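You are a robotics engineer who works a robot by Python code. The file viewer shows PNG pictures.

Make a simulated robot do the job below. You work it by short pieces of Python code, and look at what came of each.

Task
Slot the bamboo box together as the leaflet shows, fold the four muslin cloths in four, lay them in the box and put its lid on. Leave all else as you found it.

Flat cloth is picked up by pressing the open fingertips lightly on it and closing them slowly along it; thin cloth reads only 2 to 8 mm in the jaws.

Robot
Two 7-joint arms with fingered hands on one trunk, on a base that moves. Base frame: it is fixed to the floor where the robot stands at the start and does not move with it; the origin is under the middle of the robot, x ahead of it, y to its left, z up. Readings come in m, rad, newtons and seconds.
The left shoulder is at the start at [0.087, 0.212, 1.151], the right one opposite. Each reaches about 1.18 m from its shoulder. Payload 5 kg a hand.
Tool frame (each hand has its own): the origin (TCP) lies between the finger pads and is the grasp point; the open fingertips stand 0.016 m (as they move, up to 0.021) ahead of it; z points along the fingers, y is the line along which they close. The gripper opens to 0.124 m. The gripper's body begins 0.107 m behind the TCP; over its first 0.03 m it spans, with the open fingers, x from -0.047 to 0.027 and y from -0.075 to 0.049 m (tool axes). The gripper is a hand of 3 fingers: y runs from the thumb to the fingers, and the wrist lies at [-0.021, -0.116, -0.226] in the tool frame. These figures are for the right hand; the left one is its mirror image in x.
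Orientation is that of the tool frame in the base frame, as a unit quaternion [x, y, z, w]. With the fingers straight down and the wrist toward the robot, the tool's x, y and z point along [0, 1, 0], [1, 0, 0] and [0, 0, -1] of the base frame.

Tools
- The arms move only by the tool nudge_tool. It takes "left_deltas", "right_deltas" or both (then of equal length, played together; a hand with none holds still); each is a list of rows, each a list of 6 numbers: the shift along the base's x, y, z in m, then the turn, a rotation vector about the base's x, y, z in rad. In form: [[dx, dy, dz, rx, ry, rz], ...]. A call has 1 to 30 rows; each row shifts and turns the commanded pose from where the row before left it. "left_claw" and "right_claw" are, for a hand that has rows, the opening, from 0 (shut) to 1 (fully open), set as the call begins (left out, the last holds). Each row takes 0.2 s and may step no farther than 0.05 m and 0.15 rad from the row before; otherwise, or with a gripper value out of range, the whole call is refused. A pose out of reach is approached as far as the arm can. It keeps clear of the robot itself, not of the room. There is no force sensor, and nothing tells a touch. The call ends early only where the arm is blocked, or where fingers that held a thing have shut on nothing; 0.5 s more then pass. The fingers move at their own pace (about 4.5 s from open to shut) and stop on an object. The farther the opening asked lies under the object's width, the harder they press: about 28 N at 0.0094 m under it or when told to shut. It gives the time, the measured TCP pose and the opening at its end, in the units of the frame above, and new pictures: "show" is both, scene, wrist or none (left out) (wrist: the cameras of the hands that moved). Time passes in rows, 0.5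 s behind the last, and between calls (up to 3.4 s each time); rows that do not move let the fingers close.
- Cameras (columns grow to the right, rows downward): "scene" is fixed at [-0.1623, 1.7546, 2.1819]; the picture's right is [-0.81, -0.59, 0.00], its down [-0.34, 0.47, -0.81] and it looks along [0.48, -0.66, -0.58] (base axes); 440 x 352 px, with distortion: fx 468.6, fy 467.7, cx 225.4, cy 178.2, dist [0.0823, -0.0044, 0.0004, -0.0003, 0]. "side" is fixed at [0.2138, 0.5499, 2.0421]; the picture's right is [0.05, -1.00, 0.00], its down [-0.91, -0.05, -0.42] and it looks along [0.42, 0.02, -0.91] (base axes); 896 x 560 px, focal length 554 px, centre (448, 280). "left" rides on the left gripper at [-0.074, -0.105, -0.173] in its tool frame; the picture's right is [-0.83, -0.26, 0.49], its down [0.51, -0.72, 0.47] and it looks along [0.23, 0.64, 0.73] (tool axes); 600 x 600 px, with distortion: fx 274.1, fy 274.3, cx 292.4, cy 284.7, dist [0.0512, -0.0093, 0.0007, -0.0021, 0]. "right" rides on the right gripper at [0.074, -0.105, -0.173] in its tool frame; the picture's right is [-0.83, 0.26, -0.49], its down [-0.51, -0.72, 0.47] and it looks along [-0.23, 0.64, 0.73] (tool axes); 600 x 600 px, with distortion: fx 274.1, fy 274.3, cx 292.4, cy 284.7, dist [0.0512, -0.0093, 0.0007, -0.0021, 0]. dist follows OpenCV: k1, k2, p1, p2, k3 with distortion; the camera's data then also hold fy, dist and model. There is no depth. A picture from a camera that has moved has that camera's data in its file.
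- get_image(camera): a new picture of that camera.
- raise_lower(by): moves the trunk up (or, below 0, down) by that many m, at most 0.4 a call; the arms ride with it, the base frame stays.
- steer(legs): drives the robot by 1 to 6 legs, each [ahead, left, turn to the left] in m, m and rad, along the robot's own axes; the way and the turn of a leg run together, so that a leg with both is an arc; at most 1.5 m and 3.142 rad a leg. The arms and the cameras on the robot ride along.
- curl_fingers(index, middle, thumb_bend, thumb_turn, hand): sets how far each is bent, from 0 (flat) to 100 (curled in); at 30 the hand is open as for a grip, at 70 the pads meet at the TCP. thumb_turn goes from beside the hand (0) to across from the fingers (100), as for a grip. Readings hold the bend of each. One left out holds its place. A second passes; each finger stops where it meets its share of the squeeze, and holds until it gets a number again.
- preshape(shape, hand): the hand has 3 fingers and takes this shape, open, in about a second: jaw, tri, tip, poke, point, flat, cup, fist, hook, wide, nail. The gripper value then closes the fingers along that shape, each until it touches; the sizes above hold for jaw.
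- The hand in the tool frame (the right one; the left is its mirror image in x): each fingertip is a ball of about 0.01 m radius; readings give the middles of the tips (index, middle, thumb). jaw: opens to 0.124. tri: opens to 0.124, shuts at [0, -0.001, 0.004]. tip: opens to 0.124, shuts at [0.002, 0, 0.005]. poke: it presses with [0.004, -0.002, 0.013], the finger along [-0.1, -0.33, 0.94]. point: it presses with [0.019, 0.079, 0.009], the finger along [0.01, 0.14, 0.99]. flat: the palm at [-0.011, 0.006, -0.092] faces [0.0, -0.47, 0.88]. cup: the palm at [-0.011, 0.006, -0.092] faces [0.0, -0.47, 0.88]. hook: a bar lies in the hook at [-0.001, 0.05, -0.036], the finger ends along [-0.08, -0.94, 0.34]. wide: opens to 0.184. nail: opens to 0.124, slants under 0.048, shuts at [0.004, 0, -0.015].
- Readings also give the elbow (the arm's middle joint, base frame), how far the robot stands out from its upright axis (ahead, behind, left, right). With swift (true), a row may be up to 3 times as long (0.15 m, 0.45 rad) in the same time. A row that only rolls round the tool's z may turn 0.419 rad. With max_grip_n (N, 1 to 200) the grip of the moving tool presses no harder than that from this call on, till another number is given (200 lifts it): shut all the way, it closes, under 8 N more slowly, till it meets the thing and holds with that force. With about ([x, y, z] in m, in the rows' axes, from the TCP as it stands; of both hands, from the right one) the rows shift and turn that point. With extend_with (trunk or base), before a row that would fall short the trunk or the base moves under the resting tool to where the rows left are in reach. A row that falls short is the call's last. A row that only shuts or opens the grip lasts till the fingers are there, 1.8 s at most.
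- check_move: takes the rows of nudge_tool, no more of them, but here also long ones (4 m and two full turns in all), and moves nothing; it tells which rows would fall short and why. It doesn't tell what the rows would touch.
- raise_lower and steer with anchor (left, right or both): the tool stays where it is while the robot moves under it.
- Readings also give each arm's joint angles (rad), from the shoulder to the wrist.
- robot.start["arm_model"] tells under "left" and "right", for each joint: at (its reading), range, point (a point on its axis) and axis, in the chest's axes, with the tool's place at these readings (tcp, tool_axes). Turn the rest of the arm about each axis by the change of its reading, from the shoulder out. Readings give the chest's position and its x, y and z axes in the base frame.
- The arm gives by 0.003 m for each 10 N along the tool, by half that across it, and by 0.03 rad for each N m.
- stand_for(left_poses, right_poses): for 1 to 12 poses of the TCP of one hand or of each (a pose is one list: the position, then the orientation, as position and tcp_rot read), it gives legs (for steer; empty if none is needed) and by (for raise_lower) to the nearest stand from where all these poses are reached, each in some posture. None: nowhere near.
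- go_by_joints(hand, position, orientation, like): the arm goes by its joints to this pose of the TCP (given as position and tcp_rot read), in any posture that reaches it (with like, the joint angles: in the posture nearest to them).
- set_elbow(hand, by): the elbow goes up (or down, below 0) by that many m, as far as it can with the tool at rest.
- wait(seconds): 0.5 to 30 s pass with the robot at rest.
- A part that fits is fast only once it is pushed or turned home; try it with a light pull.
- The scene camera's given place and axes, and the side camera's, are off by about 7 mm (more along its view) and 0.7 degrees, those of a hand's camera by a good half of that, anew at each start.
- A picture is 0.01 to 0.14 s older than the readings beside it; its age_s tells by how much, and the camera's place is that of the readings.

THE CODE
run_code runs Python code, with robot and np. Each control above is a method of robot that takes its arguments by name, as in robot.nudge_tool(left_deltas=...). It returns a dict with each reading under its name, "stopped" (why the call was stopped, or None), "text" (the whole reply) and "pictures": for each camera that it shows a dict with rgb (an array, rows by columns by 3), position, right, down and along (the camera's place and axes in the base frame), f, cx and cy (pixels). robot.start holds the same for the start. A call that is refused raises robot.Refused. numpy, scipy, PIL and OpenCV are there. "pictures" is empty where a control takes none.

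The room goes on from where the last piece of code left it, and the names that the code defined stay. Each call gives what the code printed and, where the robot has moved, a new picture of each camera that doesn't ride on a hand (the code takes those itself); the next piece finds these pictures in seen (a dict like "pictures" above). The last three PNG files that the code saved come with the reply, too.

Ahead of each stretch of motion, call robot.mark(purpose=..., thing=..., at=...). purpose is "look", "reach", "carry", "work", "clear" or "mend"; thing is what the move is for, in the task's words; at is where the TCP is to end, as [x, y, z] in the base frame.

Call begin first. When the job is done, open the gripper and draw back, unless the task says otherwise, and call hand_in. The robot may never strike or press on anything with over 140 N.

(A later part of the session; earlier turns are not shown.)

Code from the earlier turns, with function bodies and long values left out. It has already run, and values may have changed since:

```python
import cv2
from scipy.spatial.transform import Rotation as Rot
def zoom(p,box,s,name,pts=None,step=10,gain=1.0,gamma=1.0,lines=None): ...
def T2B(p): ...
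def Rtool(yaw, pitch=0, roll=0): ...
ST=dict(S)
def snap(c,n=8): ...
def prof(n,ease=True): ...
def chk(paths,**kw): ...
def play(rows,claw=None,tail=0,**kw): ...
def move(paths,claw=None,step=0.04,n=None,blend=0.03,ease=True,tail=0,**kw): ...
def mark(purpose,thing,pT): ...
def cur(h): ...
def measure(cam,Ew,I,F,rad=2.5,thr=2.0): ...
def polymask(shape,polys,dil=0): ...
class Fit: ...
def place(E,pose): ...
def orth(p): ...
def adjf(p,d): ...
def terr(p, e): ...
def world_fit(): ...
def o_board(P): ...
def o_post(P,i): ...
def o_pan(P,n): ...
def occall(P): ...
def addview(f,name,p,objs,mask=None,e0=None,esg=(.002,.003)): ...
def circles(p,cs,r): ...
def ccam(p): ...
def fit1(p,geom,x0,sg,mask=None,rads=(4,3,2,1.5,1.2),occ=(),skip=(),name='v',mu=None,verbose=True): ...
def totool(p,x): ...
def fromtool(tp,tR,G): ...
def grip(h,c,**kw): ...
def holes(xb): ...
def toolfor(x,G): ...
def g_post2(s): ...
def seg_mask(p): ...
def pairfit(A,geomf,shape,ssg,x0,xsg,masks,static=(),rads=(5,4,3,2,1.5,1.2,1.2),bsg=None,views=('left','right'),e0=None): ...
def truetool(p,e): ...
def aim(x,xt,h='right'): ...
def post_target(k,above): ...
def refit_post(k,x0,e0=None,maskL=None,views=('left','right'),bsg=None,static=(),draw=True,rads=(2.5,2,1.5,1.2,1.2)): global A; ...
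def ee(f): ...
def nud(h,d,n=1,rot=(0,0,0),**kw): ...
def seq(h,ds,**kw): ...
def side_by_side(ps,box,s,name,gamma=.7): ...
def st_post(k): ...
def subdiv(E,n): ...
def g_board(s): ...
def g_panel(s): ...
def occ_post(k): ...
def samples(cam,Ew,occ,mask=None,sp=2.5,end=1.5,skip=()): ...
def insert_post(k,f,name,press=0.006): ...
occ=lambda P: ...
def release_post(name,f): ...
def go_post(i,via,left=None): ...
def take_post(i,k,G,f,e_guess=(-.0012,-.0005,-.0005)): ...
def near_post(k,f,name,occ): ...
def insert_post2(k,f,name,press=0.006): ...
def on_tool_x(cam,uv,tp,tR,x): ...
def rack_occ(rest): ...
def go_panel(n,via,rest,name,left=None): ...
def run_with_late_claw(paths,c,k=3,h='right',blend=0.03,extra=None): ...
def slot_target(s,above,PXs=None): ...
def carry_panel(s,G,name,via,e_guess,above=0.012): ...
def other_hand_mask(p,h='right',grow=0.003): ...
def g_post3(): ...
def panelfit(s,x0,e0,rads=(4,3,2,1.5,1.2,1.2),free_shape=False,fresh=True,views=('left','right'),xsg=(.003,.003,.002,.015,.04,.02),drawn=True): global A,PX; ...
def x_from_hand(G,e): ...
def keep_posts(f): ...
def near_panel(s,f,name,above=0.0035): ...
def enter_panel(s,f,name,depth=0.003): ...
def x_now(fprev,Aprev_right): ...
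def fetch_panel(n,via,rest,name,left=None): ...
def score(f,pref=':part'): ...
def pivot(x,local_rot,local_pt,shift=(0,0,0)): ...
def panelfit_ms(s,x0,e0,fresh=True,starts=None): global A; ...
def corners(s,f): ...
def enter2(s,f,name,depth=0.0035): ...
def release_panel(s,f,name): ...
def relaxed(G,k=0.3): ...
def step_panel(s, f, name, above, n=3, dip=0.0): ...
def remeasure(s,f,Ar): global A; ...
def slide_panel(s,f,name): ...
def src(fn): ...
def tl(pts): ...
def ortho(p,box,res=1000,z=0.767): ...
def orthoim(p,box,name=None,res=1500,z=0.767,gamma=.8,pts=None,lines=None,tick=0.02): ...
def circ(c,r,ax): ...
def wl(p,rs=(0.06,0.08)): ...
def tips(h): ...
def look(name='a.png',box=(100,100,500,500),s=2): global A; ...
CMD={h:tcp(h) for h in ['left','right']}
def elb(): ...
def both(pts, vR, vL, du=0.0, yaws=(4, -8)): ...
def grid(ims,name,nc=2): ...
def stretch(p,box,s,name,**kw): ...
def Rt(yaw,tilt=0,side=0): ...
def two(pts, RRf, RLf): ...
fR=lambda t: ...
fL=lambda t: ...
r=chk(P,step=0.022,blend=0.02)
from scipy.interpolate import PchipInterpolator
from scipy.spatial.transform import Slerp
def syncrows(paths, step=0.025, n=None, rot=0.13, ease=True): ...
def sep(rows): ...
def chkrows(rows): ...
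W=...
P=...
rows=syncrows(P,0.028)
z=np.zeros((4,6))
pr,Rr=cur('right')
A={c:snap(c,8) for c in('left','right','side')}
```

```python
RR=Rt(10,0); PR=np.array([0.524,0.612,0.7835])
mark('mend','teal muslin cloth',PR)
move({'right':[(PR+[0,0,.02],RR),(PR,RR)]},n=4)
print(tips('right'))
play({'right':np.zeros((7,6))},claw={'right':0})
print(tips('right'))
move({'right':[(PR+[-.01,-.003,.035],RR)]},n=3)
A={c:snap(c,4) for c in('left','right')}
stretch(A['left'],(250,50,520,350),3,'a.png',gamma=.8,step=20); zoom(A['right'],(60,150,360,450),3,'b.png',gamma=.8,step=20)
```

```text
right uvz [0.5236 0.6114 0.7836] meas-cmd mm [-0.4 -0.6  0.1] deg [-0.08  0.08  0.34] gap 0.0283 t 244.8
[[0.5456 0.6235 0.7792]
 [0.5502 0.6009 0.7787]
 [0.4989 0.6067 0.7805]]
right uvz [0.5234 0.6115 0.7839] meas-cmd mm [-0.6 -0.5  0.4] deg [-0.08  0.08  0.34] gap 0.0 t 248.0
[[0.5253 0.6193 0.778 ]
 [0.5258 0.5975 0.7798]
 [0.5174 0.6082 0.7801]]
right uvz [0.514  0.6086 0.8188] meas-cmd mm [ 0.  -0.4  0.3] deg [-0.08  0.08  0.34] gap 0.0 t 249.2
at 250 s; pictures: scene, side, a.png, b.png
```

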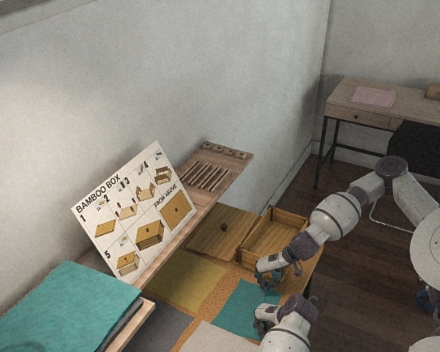

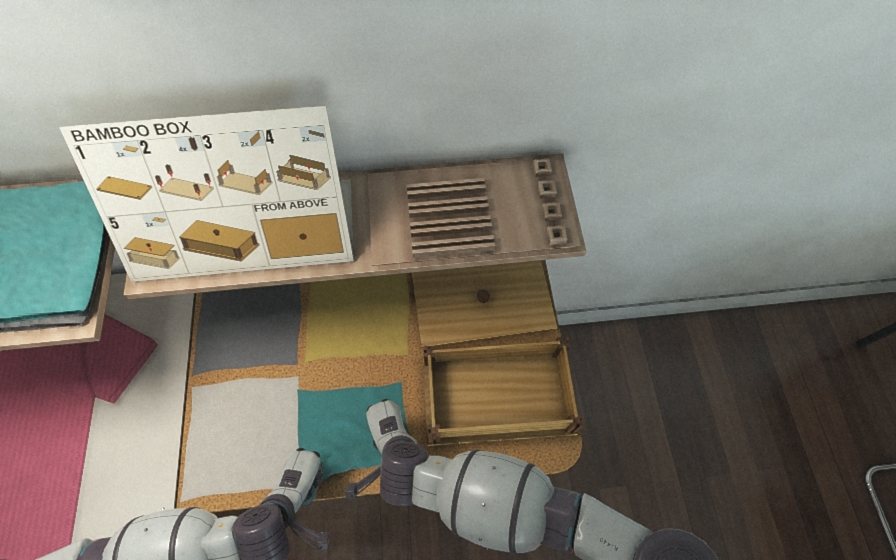

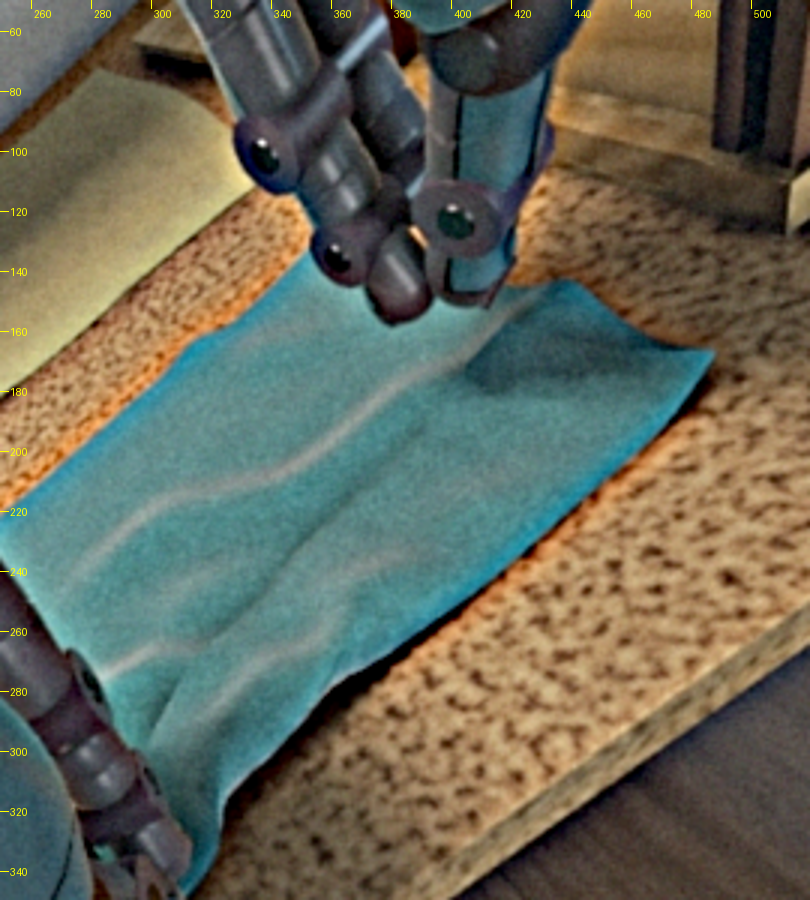

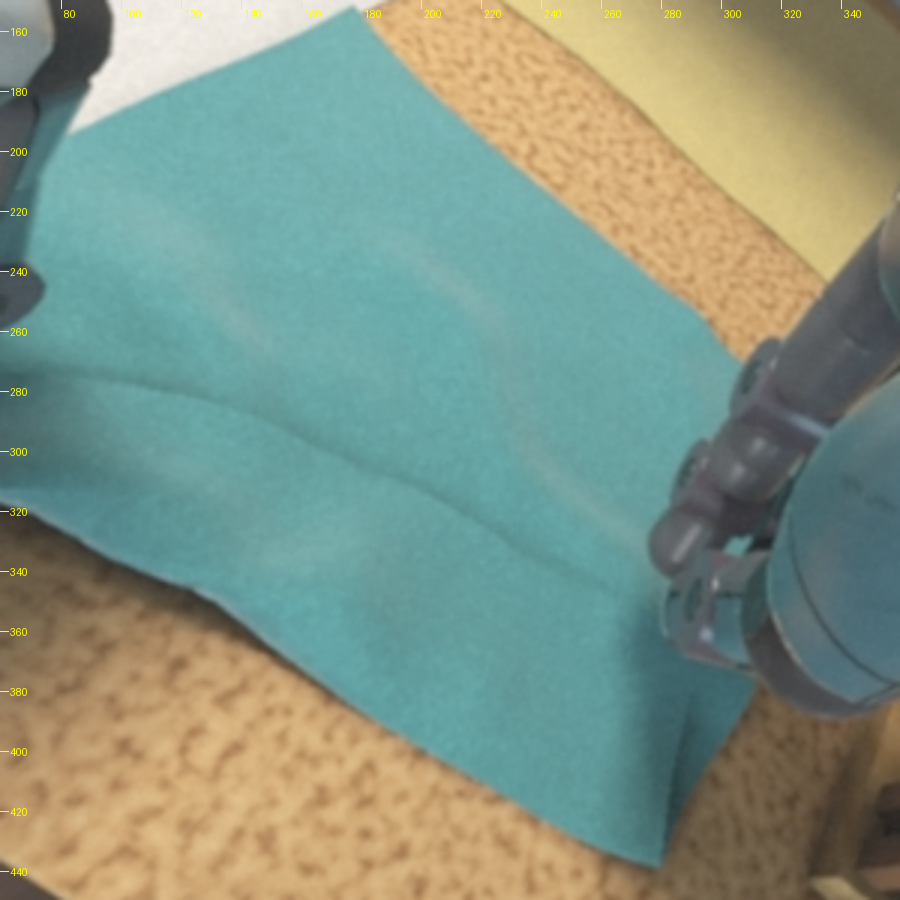

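```python
A={c:snap(c,16) for c in('left','right','side')}
def sharp(p,k=3,s=6):
    q=dict(p); a=p['rgb'].astype(np.float32); g=cv2.GaussianBlur(a,(0,0),s); q['rgb']=np.clip(g+(a-g)*k,0,255); return q
grid([orthoim(sharp(A[c]),(0.42,0.66,0.54,0.76),res=3000,z=0.771) for c in('left','right')],'c.png')
```

```text
at 250 s; pictures: c.png
```

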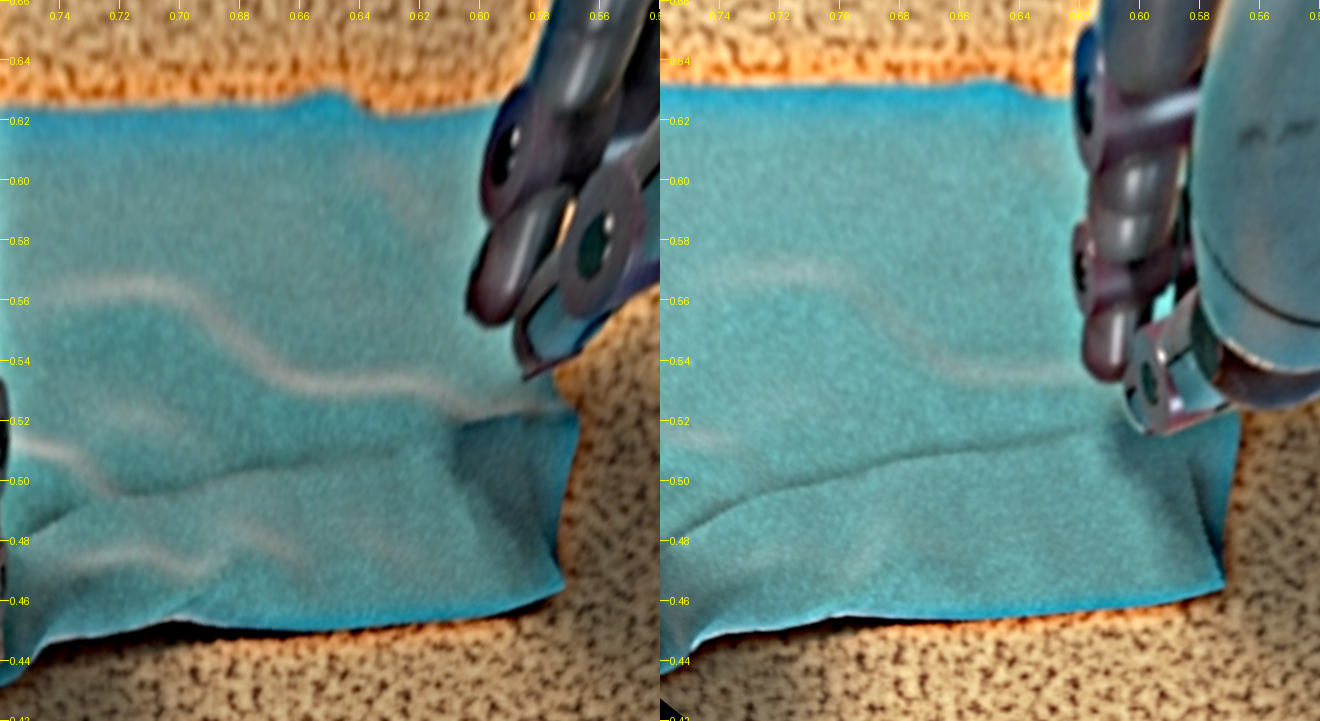

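```python
RR=Rt(10,1.0); PR=np.array([0.492,0.607,0.780])
mark('mend','teal muslin cloth',PR)
move({'right':[(PR+[0,0,.02],RR),(PR,RR)]},n=5,claw={'right':0.022/.124})
print(tips('right'))
play({'right':np.zeros((6,6))},claw={'right':0})
print(tips('right'))
A={c:snap(c,2) for c in('left','right')}
zoom(A['left'],(330,80,520,260),5,'c.png',gamma=.8,step=20)
move({'right':[(PR+[-.01,-.003,.035],RR)]},n=3)
A={c:snap(c,4) for c in('left','right')}
zoom(A['left'],(250,50,520,350),3,'a.png',gamma=.8,step=20); zoom(A['right'],(60,150,360,450),3,'b.png',gamma=.8,step=20)
```

```text
right uvz [0.4918 0.6063 0.7812] meas-cmd mm [-0.2 -0.7  1.2] deg [0.07 0.26 0.02] gap 0.0241 t 251.0
[[0.5109 0.6178 0.7761]
 [0.515  0.5942 0.7763]
 [0.4701 0.6027 0.778 ]]
right uvz [0.4914 0.6068 0.7816] meas-cmd mm [-0.6 -0.2  1.6] deg [0.07 0.26 0.02] gap 0.0 t 252.7
[[0.4954 0.6175 0.7756]
 [0.4985 0.5922 0.7765]
 [0.4839 0.6044 0.7767]]
right uvz [0.4818 0.6037 0.8159] meas-cmd mm [-0.2 -0.3  0.9] deg [0.07 0.26 0.02] gap 0.0 t 254.3
at 255 s; pictures: scene, side, c.png, a.png, b.png
```

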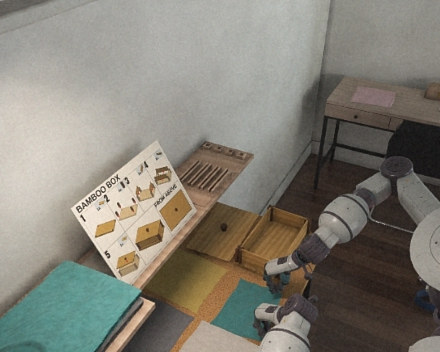

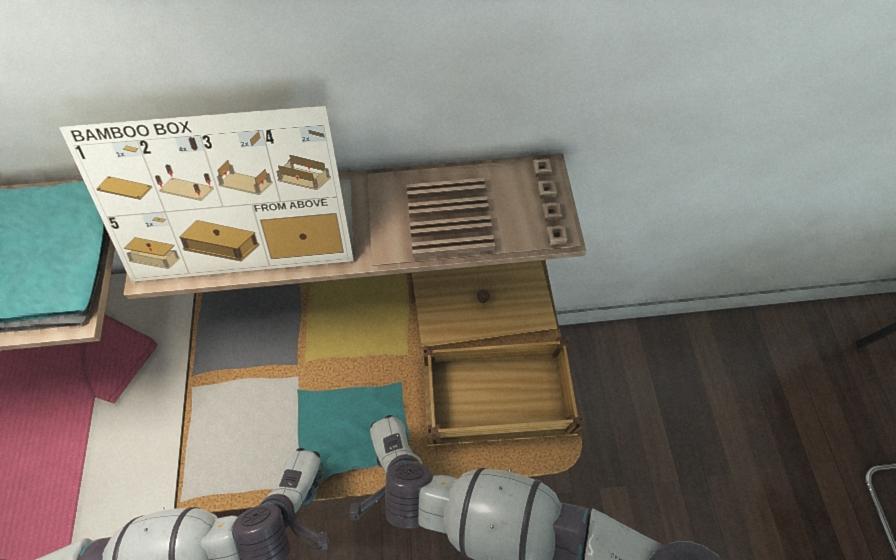

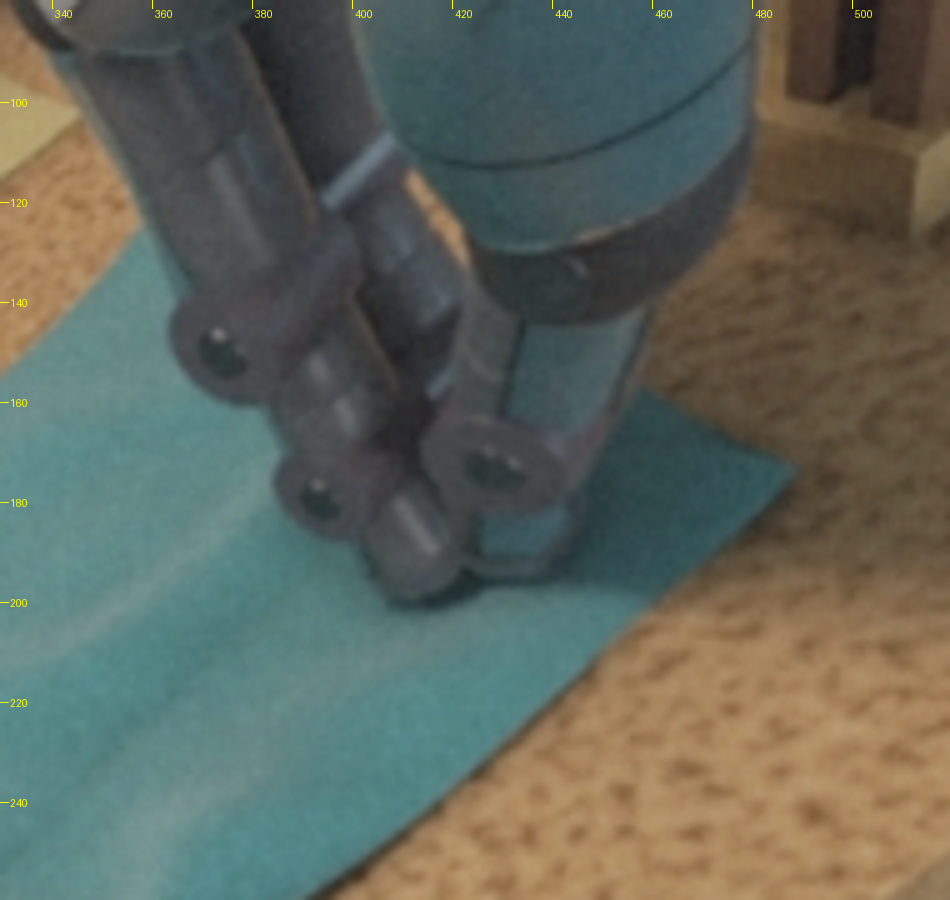

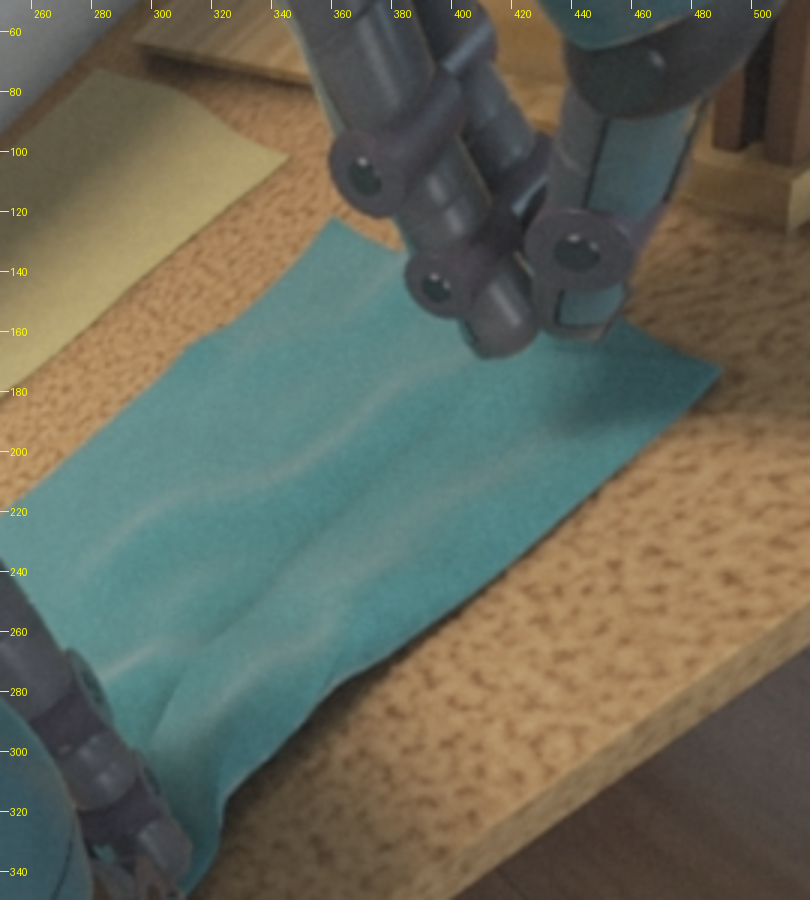

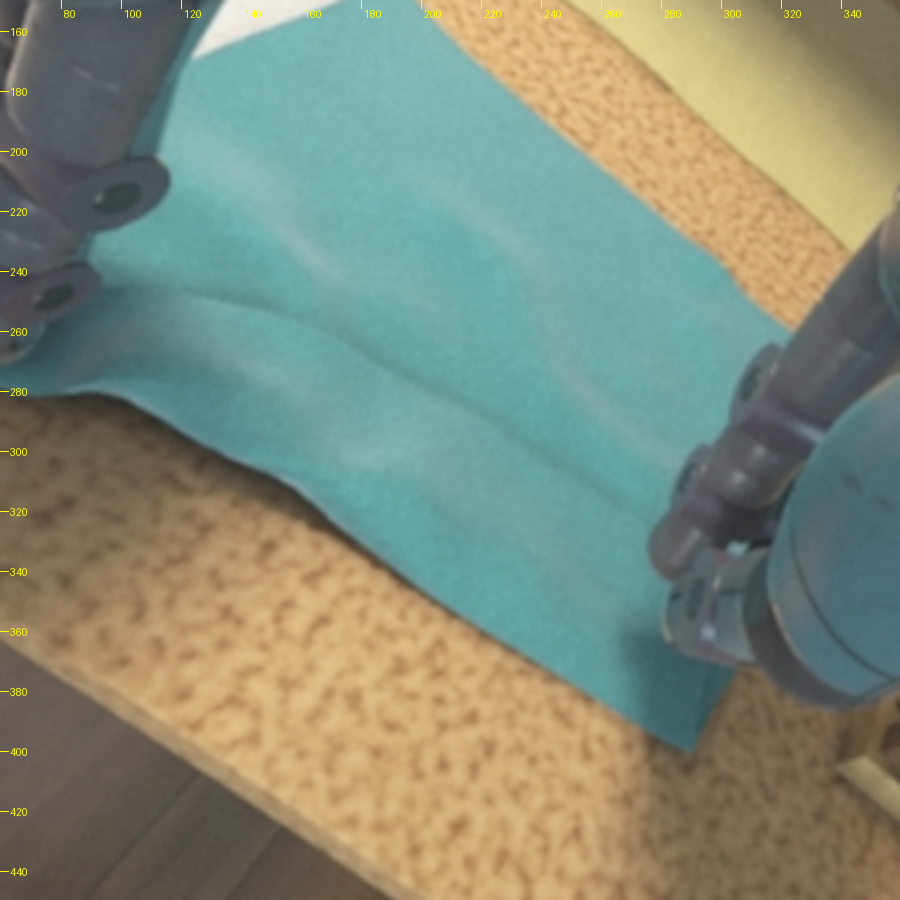

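```python
A={c:snap(c,8) for c in('left','right','side')}
orthoim(A['side'],(0.40,0.72,0.52,0.86),'a.png',res=2500)
mark('mend','teal muslin cloth',(0.60,0.79,0.83))
z=np.zeros((5,6)); z[1:4,2]=[.001,.002,.002]
play({'left':z,'right':z*0},claw={'left':0.034/.124,'right':0.034/.124})
pl_,Rl=cur('left')
move({'left':[(pl_+[-.004,0,.015],Rl),((0.50,0.785,0.845),Rt(-10)),((0.605,0.79,0.825),Rt(-10,1.2))],'right':[((0.54,0.60,0.835),Rt(9)),((0.605,0.598,0.825),Rt(8,1.2))]},step=0.035,blend=0.02)
A={c:snap(c,8) for c in('left','right','side')}
grid([orthoim(A[c],(0.40,0.70,0.52,0.86),res=2000) for c in('left','right','side')],'c.png')
```

```text
left uvz [0.4384 0.7771 0.7932] meas-cmd mm [0.4 0.1 1.2] deg [-0.25 -0.04  0.15] gap 0.0329 t 258.8
right uvz [0.4821 0.6037 0.8156] meas-cmd mm [ 0.1 -0.3  0.6] deg [0.07 0.26 0.02] gap 0.0324 t 258.8
left uvz [0.6062 0.7901 0.8258] meas-cmd mm [1.2 0.1 0.8] deg [-0.3   0.12 -0.01] gap 0.0329 t 260.8
right uvz [0.6046 0.5976 0.8253] meas-cmd mm [-0.4 -0.4  0.3] deg [-0.02  0.38  0.3 ] gap 0.0324 t 260.8
at 261 s; pictures: scene, side, a.png, c.png
```

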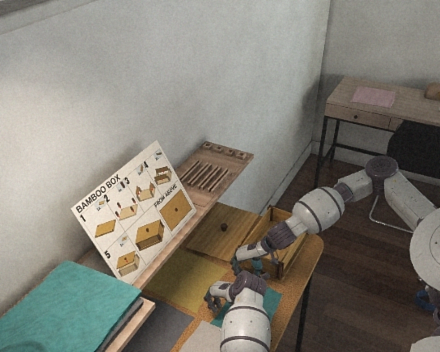

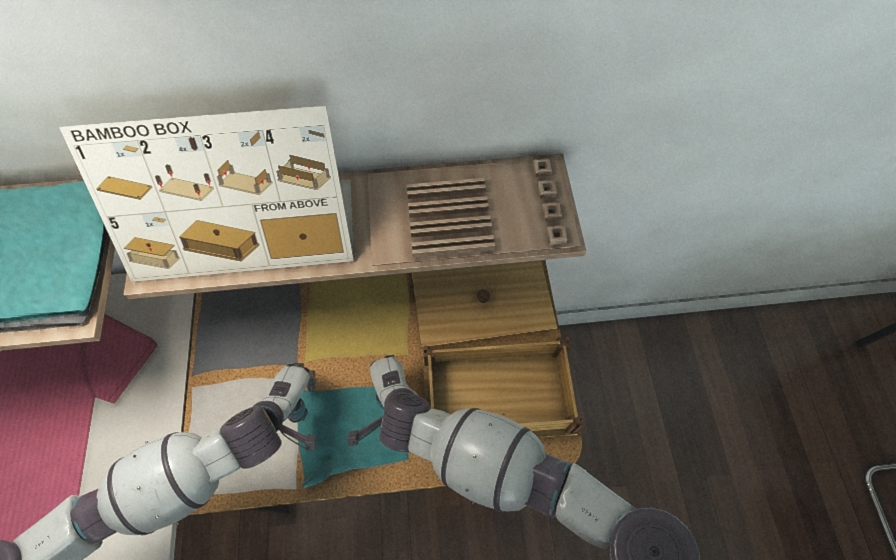

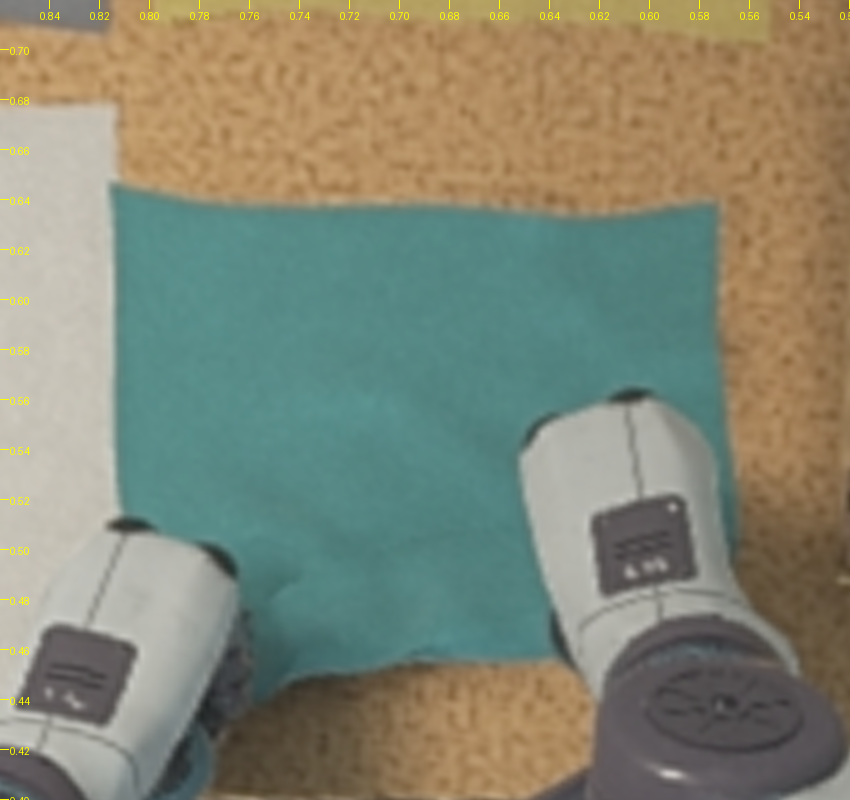

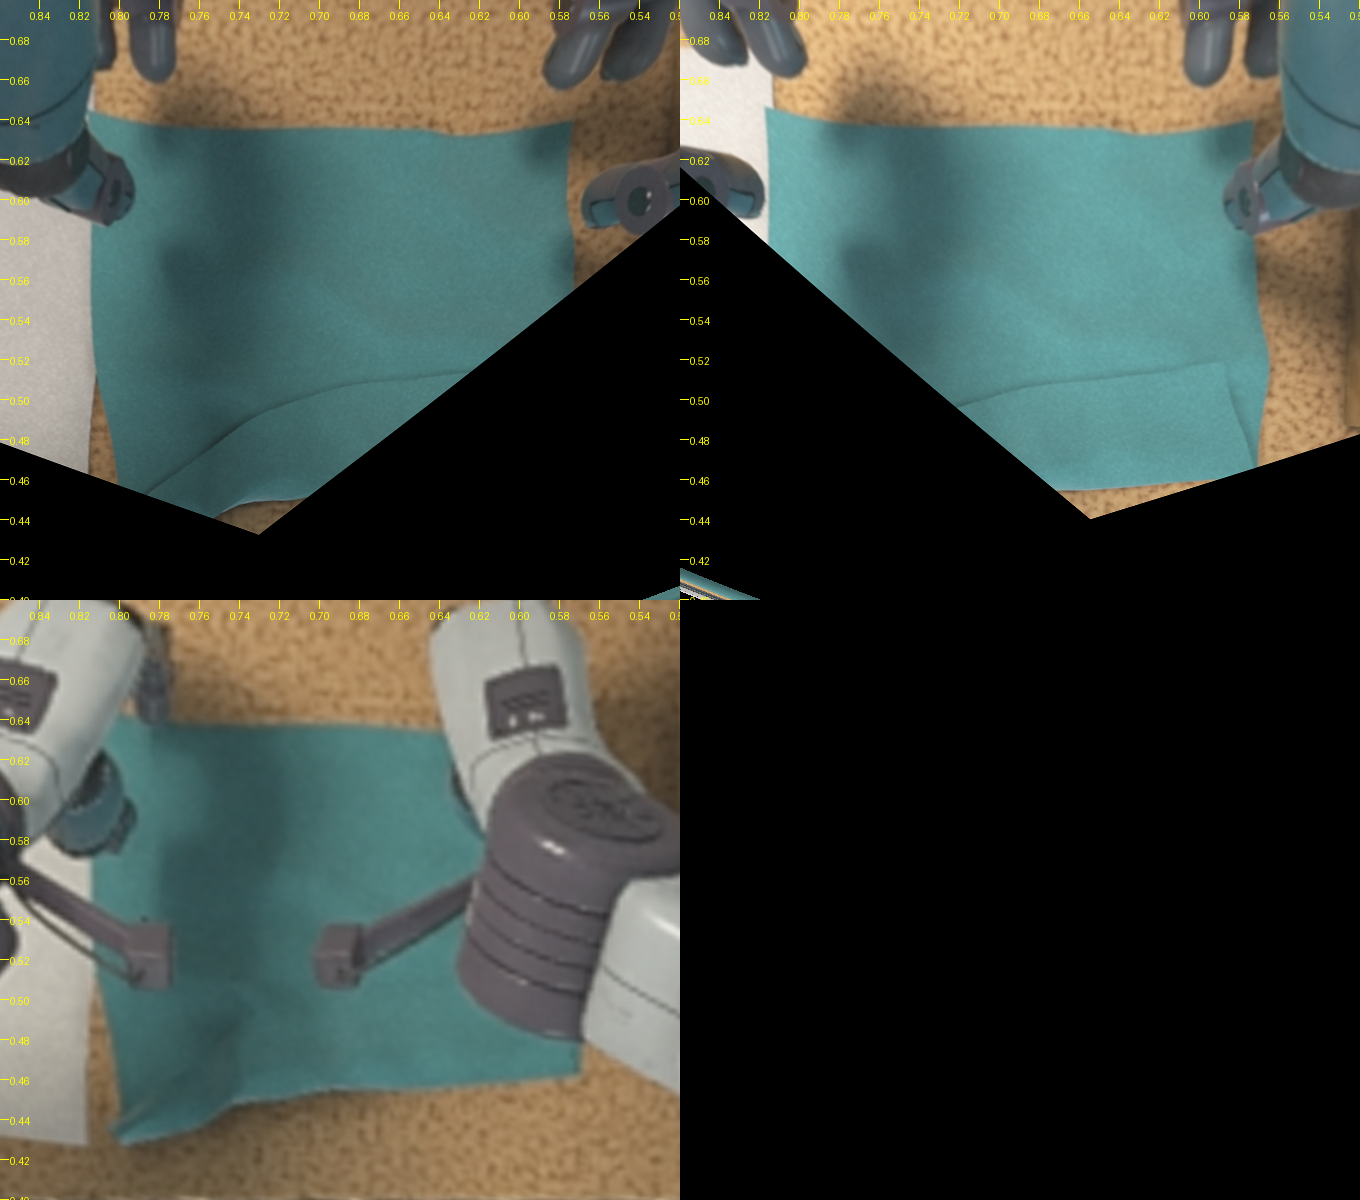

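```python
def level(h,bias=0.0):
    # turn about the tool's x so that the thumb stands as high as the fingers (bias: thumb higher by this)
    T=tips(h); d=T[2,2]-T[:2,2].mean()-bias; D=np.linalg.norm(T[2,:2]-T[:2,:2].mean(0)); a=np.clip(d/D,-.06,.06)
    return -a*CMD[h][1][:,0]
def close(hs,rows=7,dz=0.0,bias=0.0,shift=None,**kw):
    out={}
    for h in hs:
        z=np.zeros((rows,6)); z[0,3:]=level(h,bias); z[0,2]=dz if np.isscalar(dz) else dz[h]
        if shift is not None: z[1:5,:3]+=T2B(shift[h])/4
        out[h]=z
    r=play(out,claw={h:0 for h in hs},**kw)
    for h in hs: print(h,tips(h).round(4).tolist())
    return r
RR,RL=Rt(8,1.2),Rt(-10,1.2)
PR=np.array([0.6075,0.596,0.7785]); PL=np.array([0.6115,0.789,0.7775])
mark('mend','teal muslin cloth',PR)
move({'right':[(PR+[0,0,.02],RR),(PR,RR)],'left':[(PL+[0,0,.02],RL),(PL,RL)]},n=4)
for h in('left','right'): print(h,tips(h).round(4).tolist())
close(['left','right'],rows=8)
A={c:snap(c,3) for c in('left','right')}
zoom(A['left'],(200,100,600,450),3,'a.png',gamma=.8,step=20); zoom(A['right'],(0,100,400,450),3,'b.png',gamma=.8,step=20)
```

```text
right uvz [0.6072 0.5959 0.7812] meas-cmd mm [-0.3 -0.1  2.7] deg [-0.1  0.3  0.3] gap 0.0326 t 262.0
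left uvz [0.6116 0.7891 0.7799] meas-cmd mm [0.1 0.1 2.4] deg [-0.33 -0.04 -0.01] gap 0.0329 t 262.0
left [[0.6368, 0.7747, 0.7758], [0.6415, 0.8008, 0.7749], [0.5843, 0.7929, 0.7753]]
right [[0.6336, 0.6072, 0.7771], [0.6352, 0.5835, 0.7772], [0.58, 0.5911, 0.777]]
left uvz [0.6111 0.7886 0.78  ] meas-cmd mm [-0.4 -0.4  2.5] deg [-0.31  0.04 -0.01] gap 0.0 t 264.1
right uvz [0.6072 0.5955 0.7817] meas-cmd mm [-0.3 -0.5  3.2] deg [0.01 0.   0.37] gap 0.0 t 264.1
left [[0.6136, 0.7788, 0.7745], [0.6158, 0.8042, 0.7742], [0.6012, 0.7899, 0.7757]]
right [[0.6102, 0.6061, 0.7767], [0.6131, 0.5813, 0.7784], [0.5973, 0.5945, 0.7767]]
at 265 s; pictures: scene, side, a.png, b.png
```

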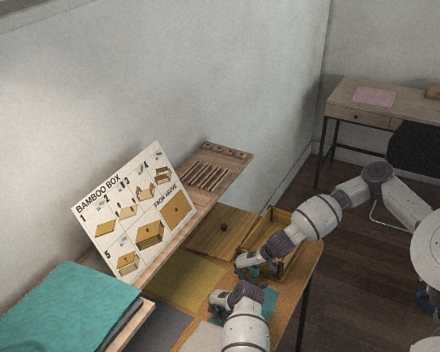

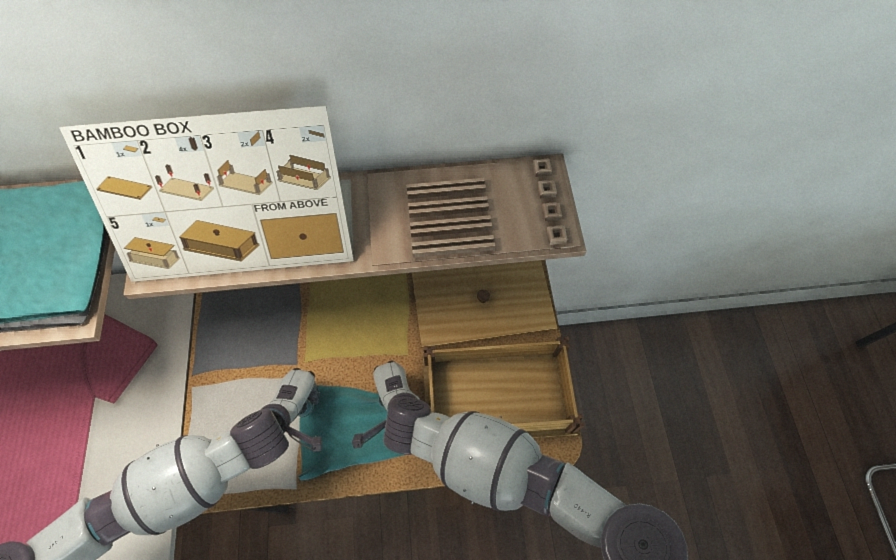

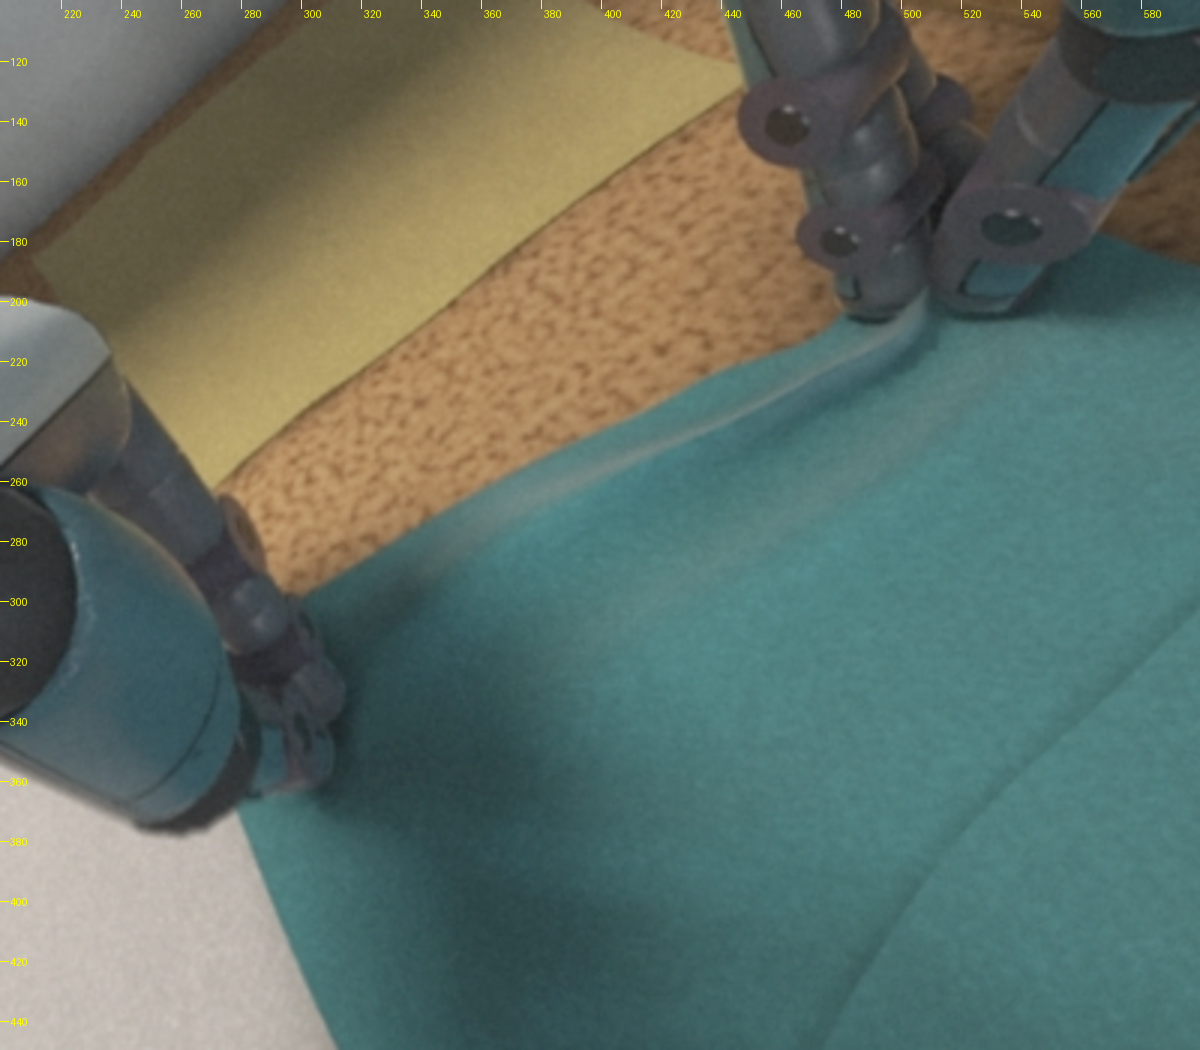

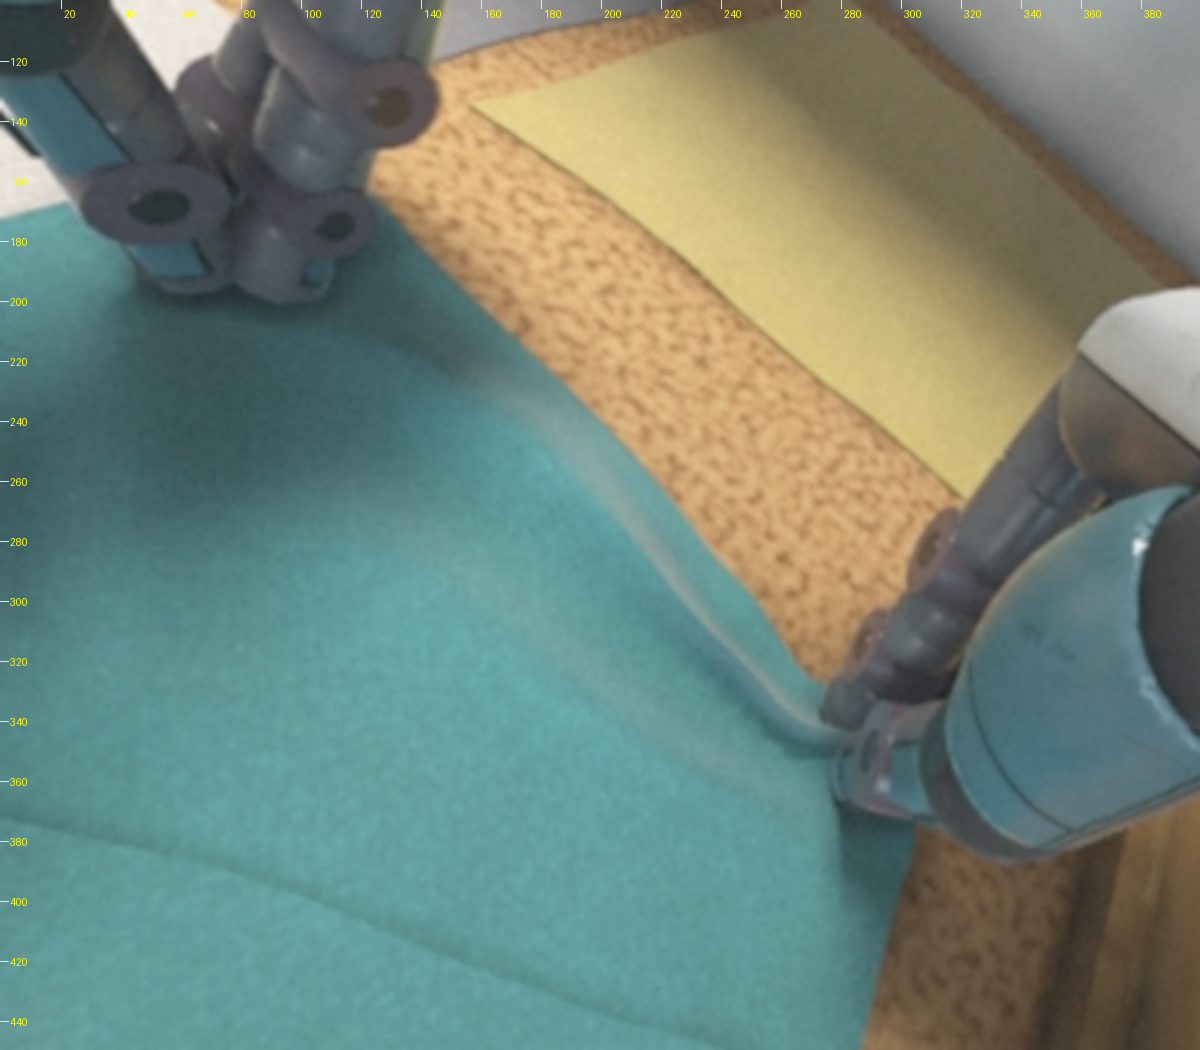

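```python
mark('mend','teal muslin cloth',PR+[0,0,.04])
move({'right':[(PR+[0,0,.04],RR)],'left':[(PL+[0,0,.04],RL)]},n=3)
for h in('left','right'): print(h,ST[h+'_fingertips'],ST[h+'_finger_gap'],ST[h+'_bend'])
A={c:snap(c,3) for c in('left','right')}
zoom(A['left'],(200,100,600,450),3,'a.png',gamma=.8,step=20); zoom(A['right'],(0,100,400,450),3,'b.png',gamma=.8,step=20)
```

```text
right uvz [0.6064 0.5956 0.8197] meas-cmd mm [-1.1 -0.4  1.2] deg [-0.02  0.21  0.37] gap 0.0 t 266.1
left uvz [0.6116 0.7895 0.8189] meas-cmd mm [0.1 0.5 1.4] deg [-0.33 -0.04 -0.01] gap 0.0 t 266.1
left [[-0.0075, 0.0025, 0.0055], [0.0161, 0.0046, 0.0055], [0.0024, -0.011, 0.0045]] 0.0 [70.0, 71.0, 70.0, 100.0]
right [[0.0095, 0.004, 0.0049], [-0.0149, 0.0037, 0.0034], [-0.0005, -0.0102, 0.004]] 0.0 [69.0, 71.0, 70.0, 100.0]
at 267 s; pictures: scene, side, a.png, b.png
```

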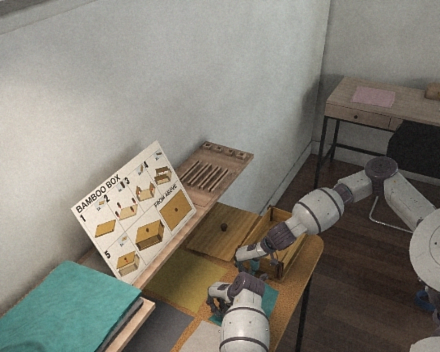

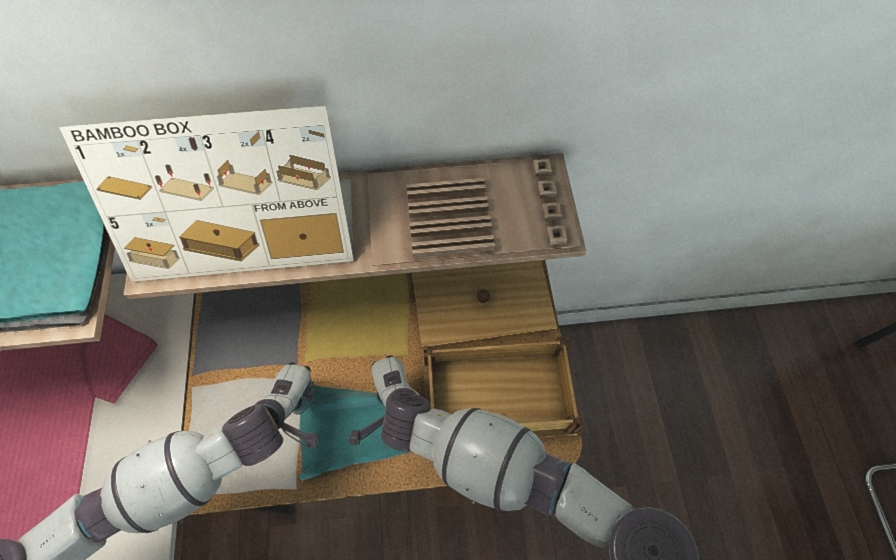

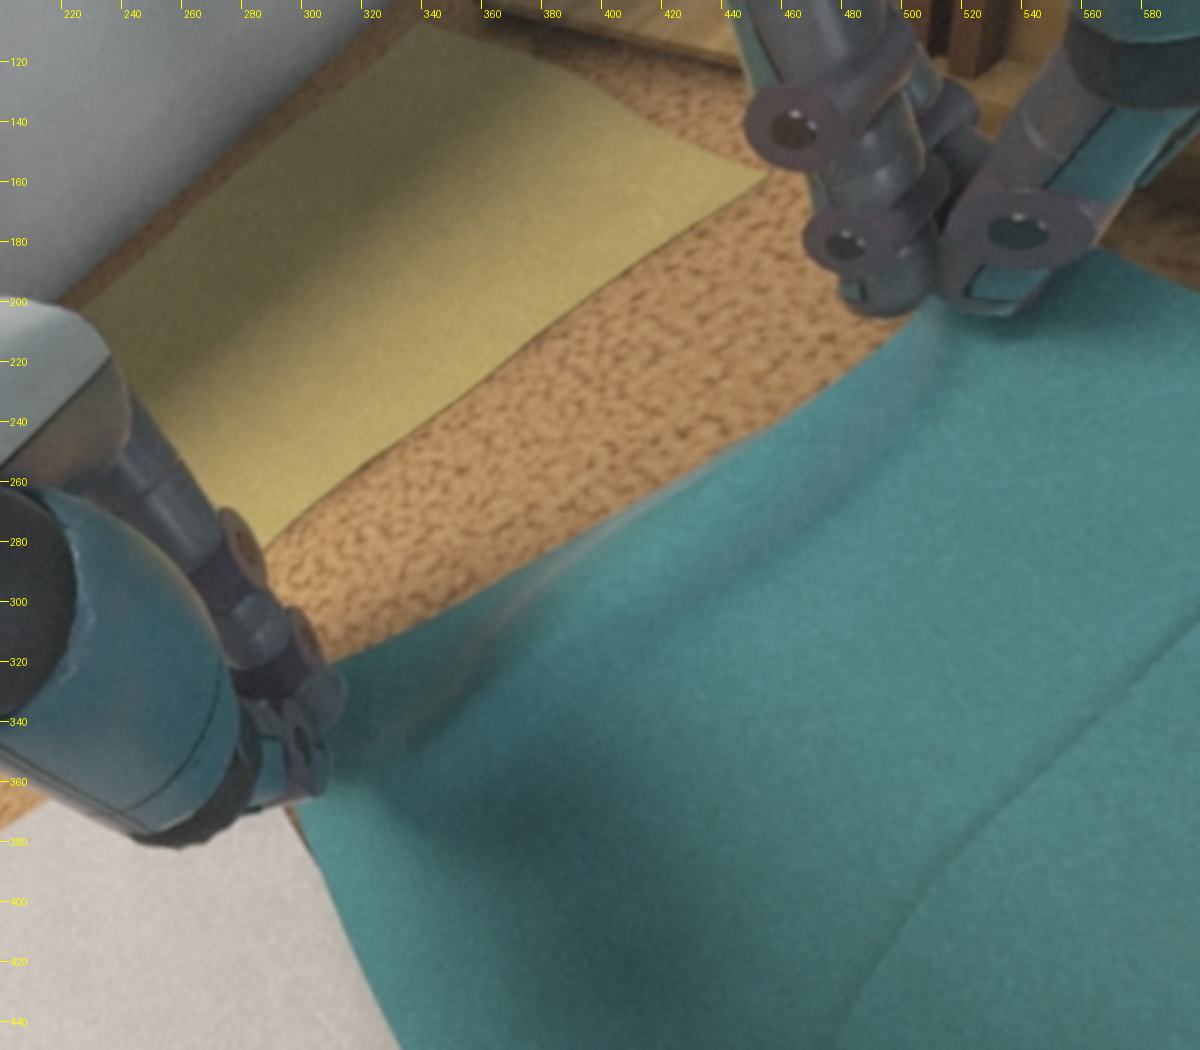

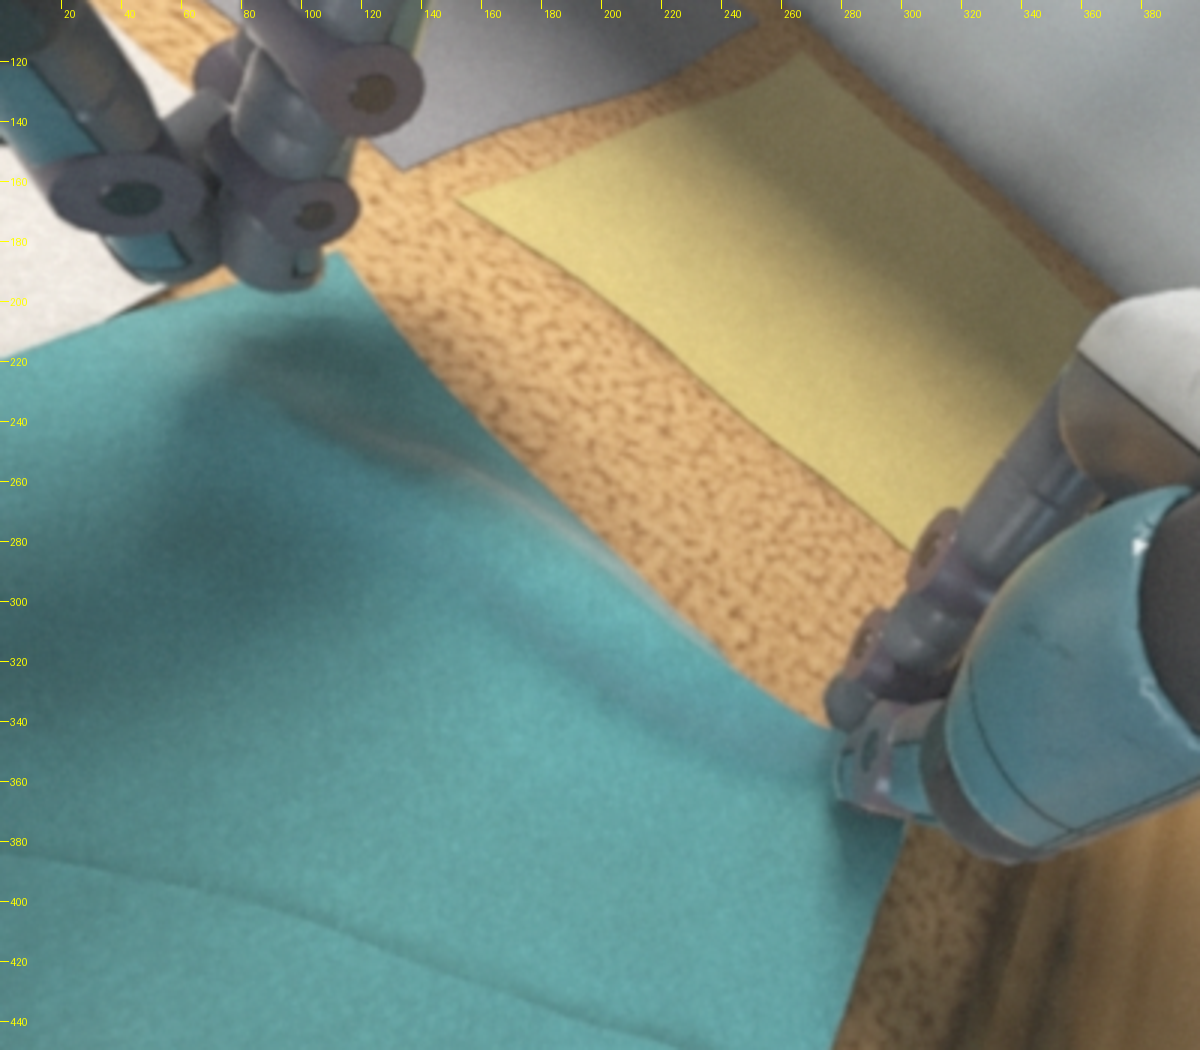

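```python
A={c:snap(c,10) for c in('left','right','side')}
grid([orthoim(A[c],(0.54,0.68,0.70,0.86),res=4000) for c in('left','right')],'c.png')
```

```text
at 268 s; pictures: c.png
```

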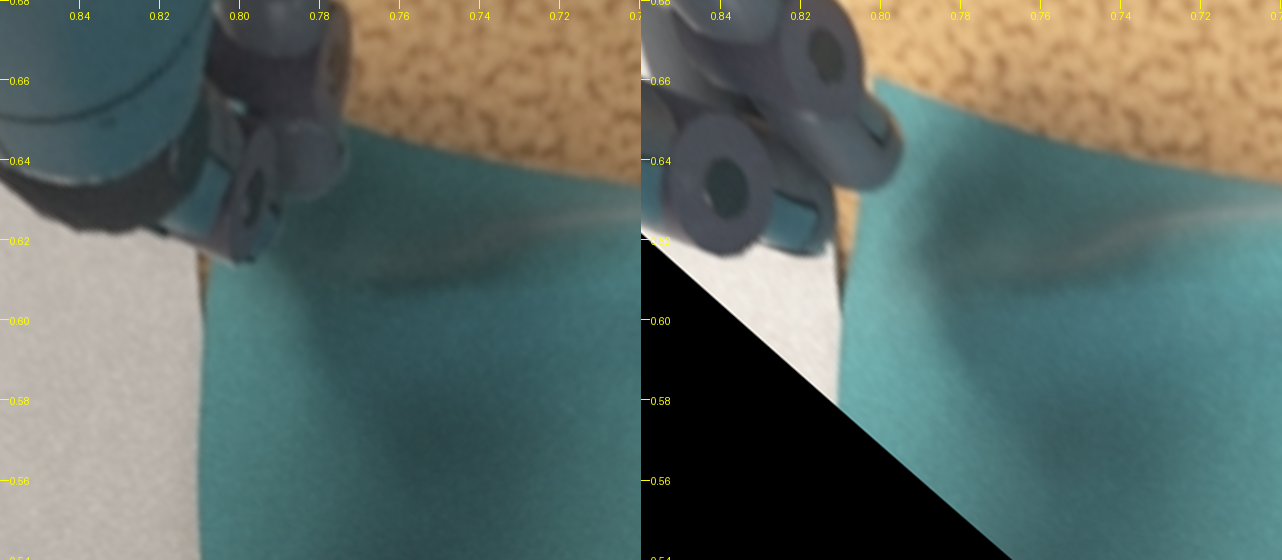

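```python
RL=Rt(-8,1.2); PL=np.array([0.633,0.7857,0.779])
mark('mend','teal muslin cloth',PL)
move({'left':[(PL+[-.004,0,.025],RL),(PL,RL)]},n=6,claw={'left':0.036/.124})
print(tips('left').round(4).tolist())
B0=snap('right',3)
z=np.zeros((4,6)); z[0,3:]=level('left')
play({'left':z},claw={'left':0.016/.124},max_grip_n=6)
print(tips('left').round(4).tolist())
B1=snap('right',3)
side_by_side([B0,B1],(10,100,210,280),4,'b.png')
```

```text
left uvz [0.6338 0.7857 0.7802] meas-cmd mm [ 0.8 -0.   1.2] deg [-0.05 -0.25  0.26] gap 0.0389 t 269.8
[[0.6603, 0.7729, 0.7761], [0.6632, 0.7978, 0.7762], [0.6052, 0.7897, 0.7768]]
left uvz [0.6339 0.7857 0.7804] meas-cmd mm [ 0.9 -0.   1.4] deg [-0.23 -0.26  0.18] gap 0.0205 t 271.1
[[0.6504, 0.7751, 0.7761], [0.6543, 0.7982, 0.7766], [0.6144, 0.7875, 0.7762]]
at 271 s; pictures: scene, side, b.png
```

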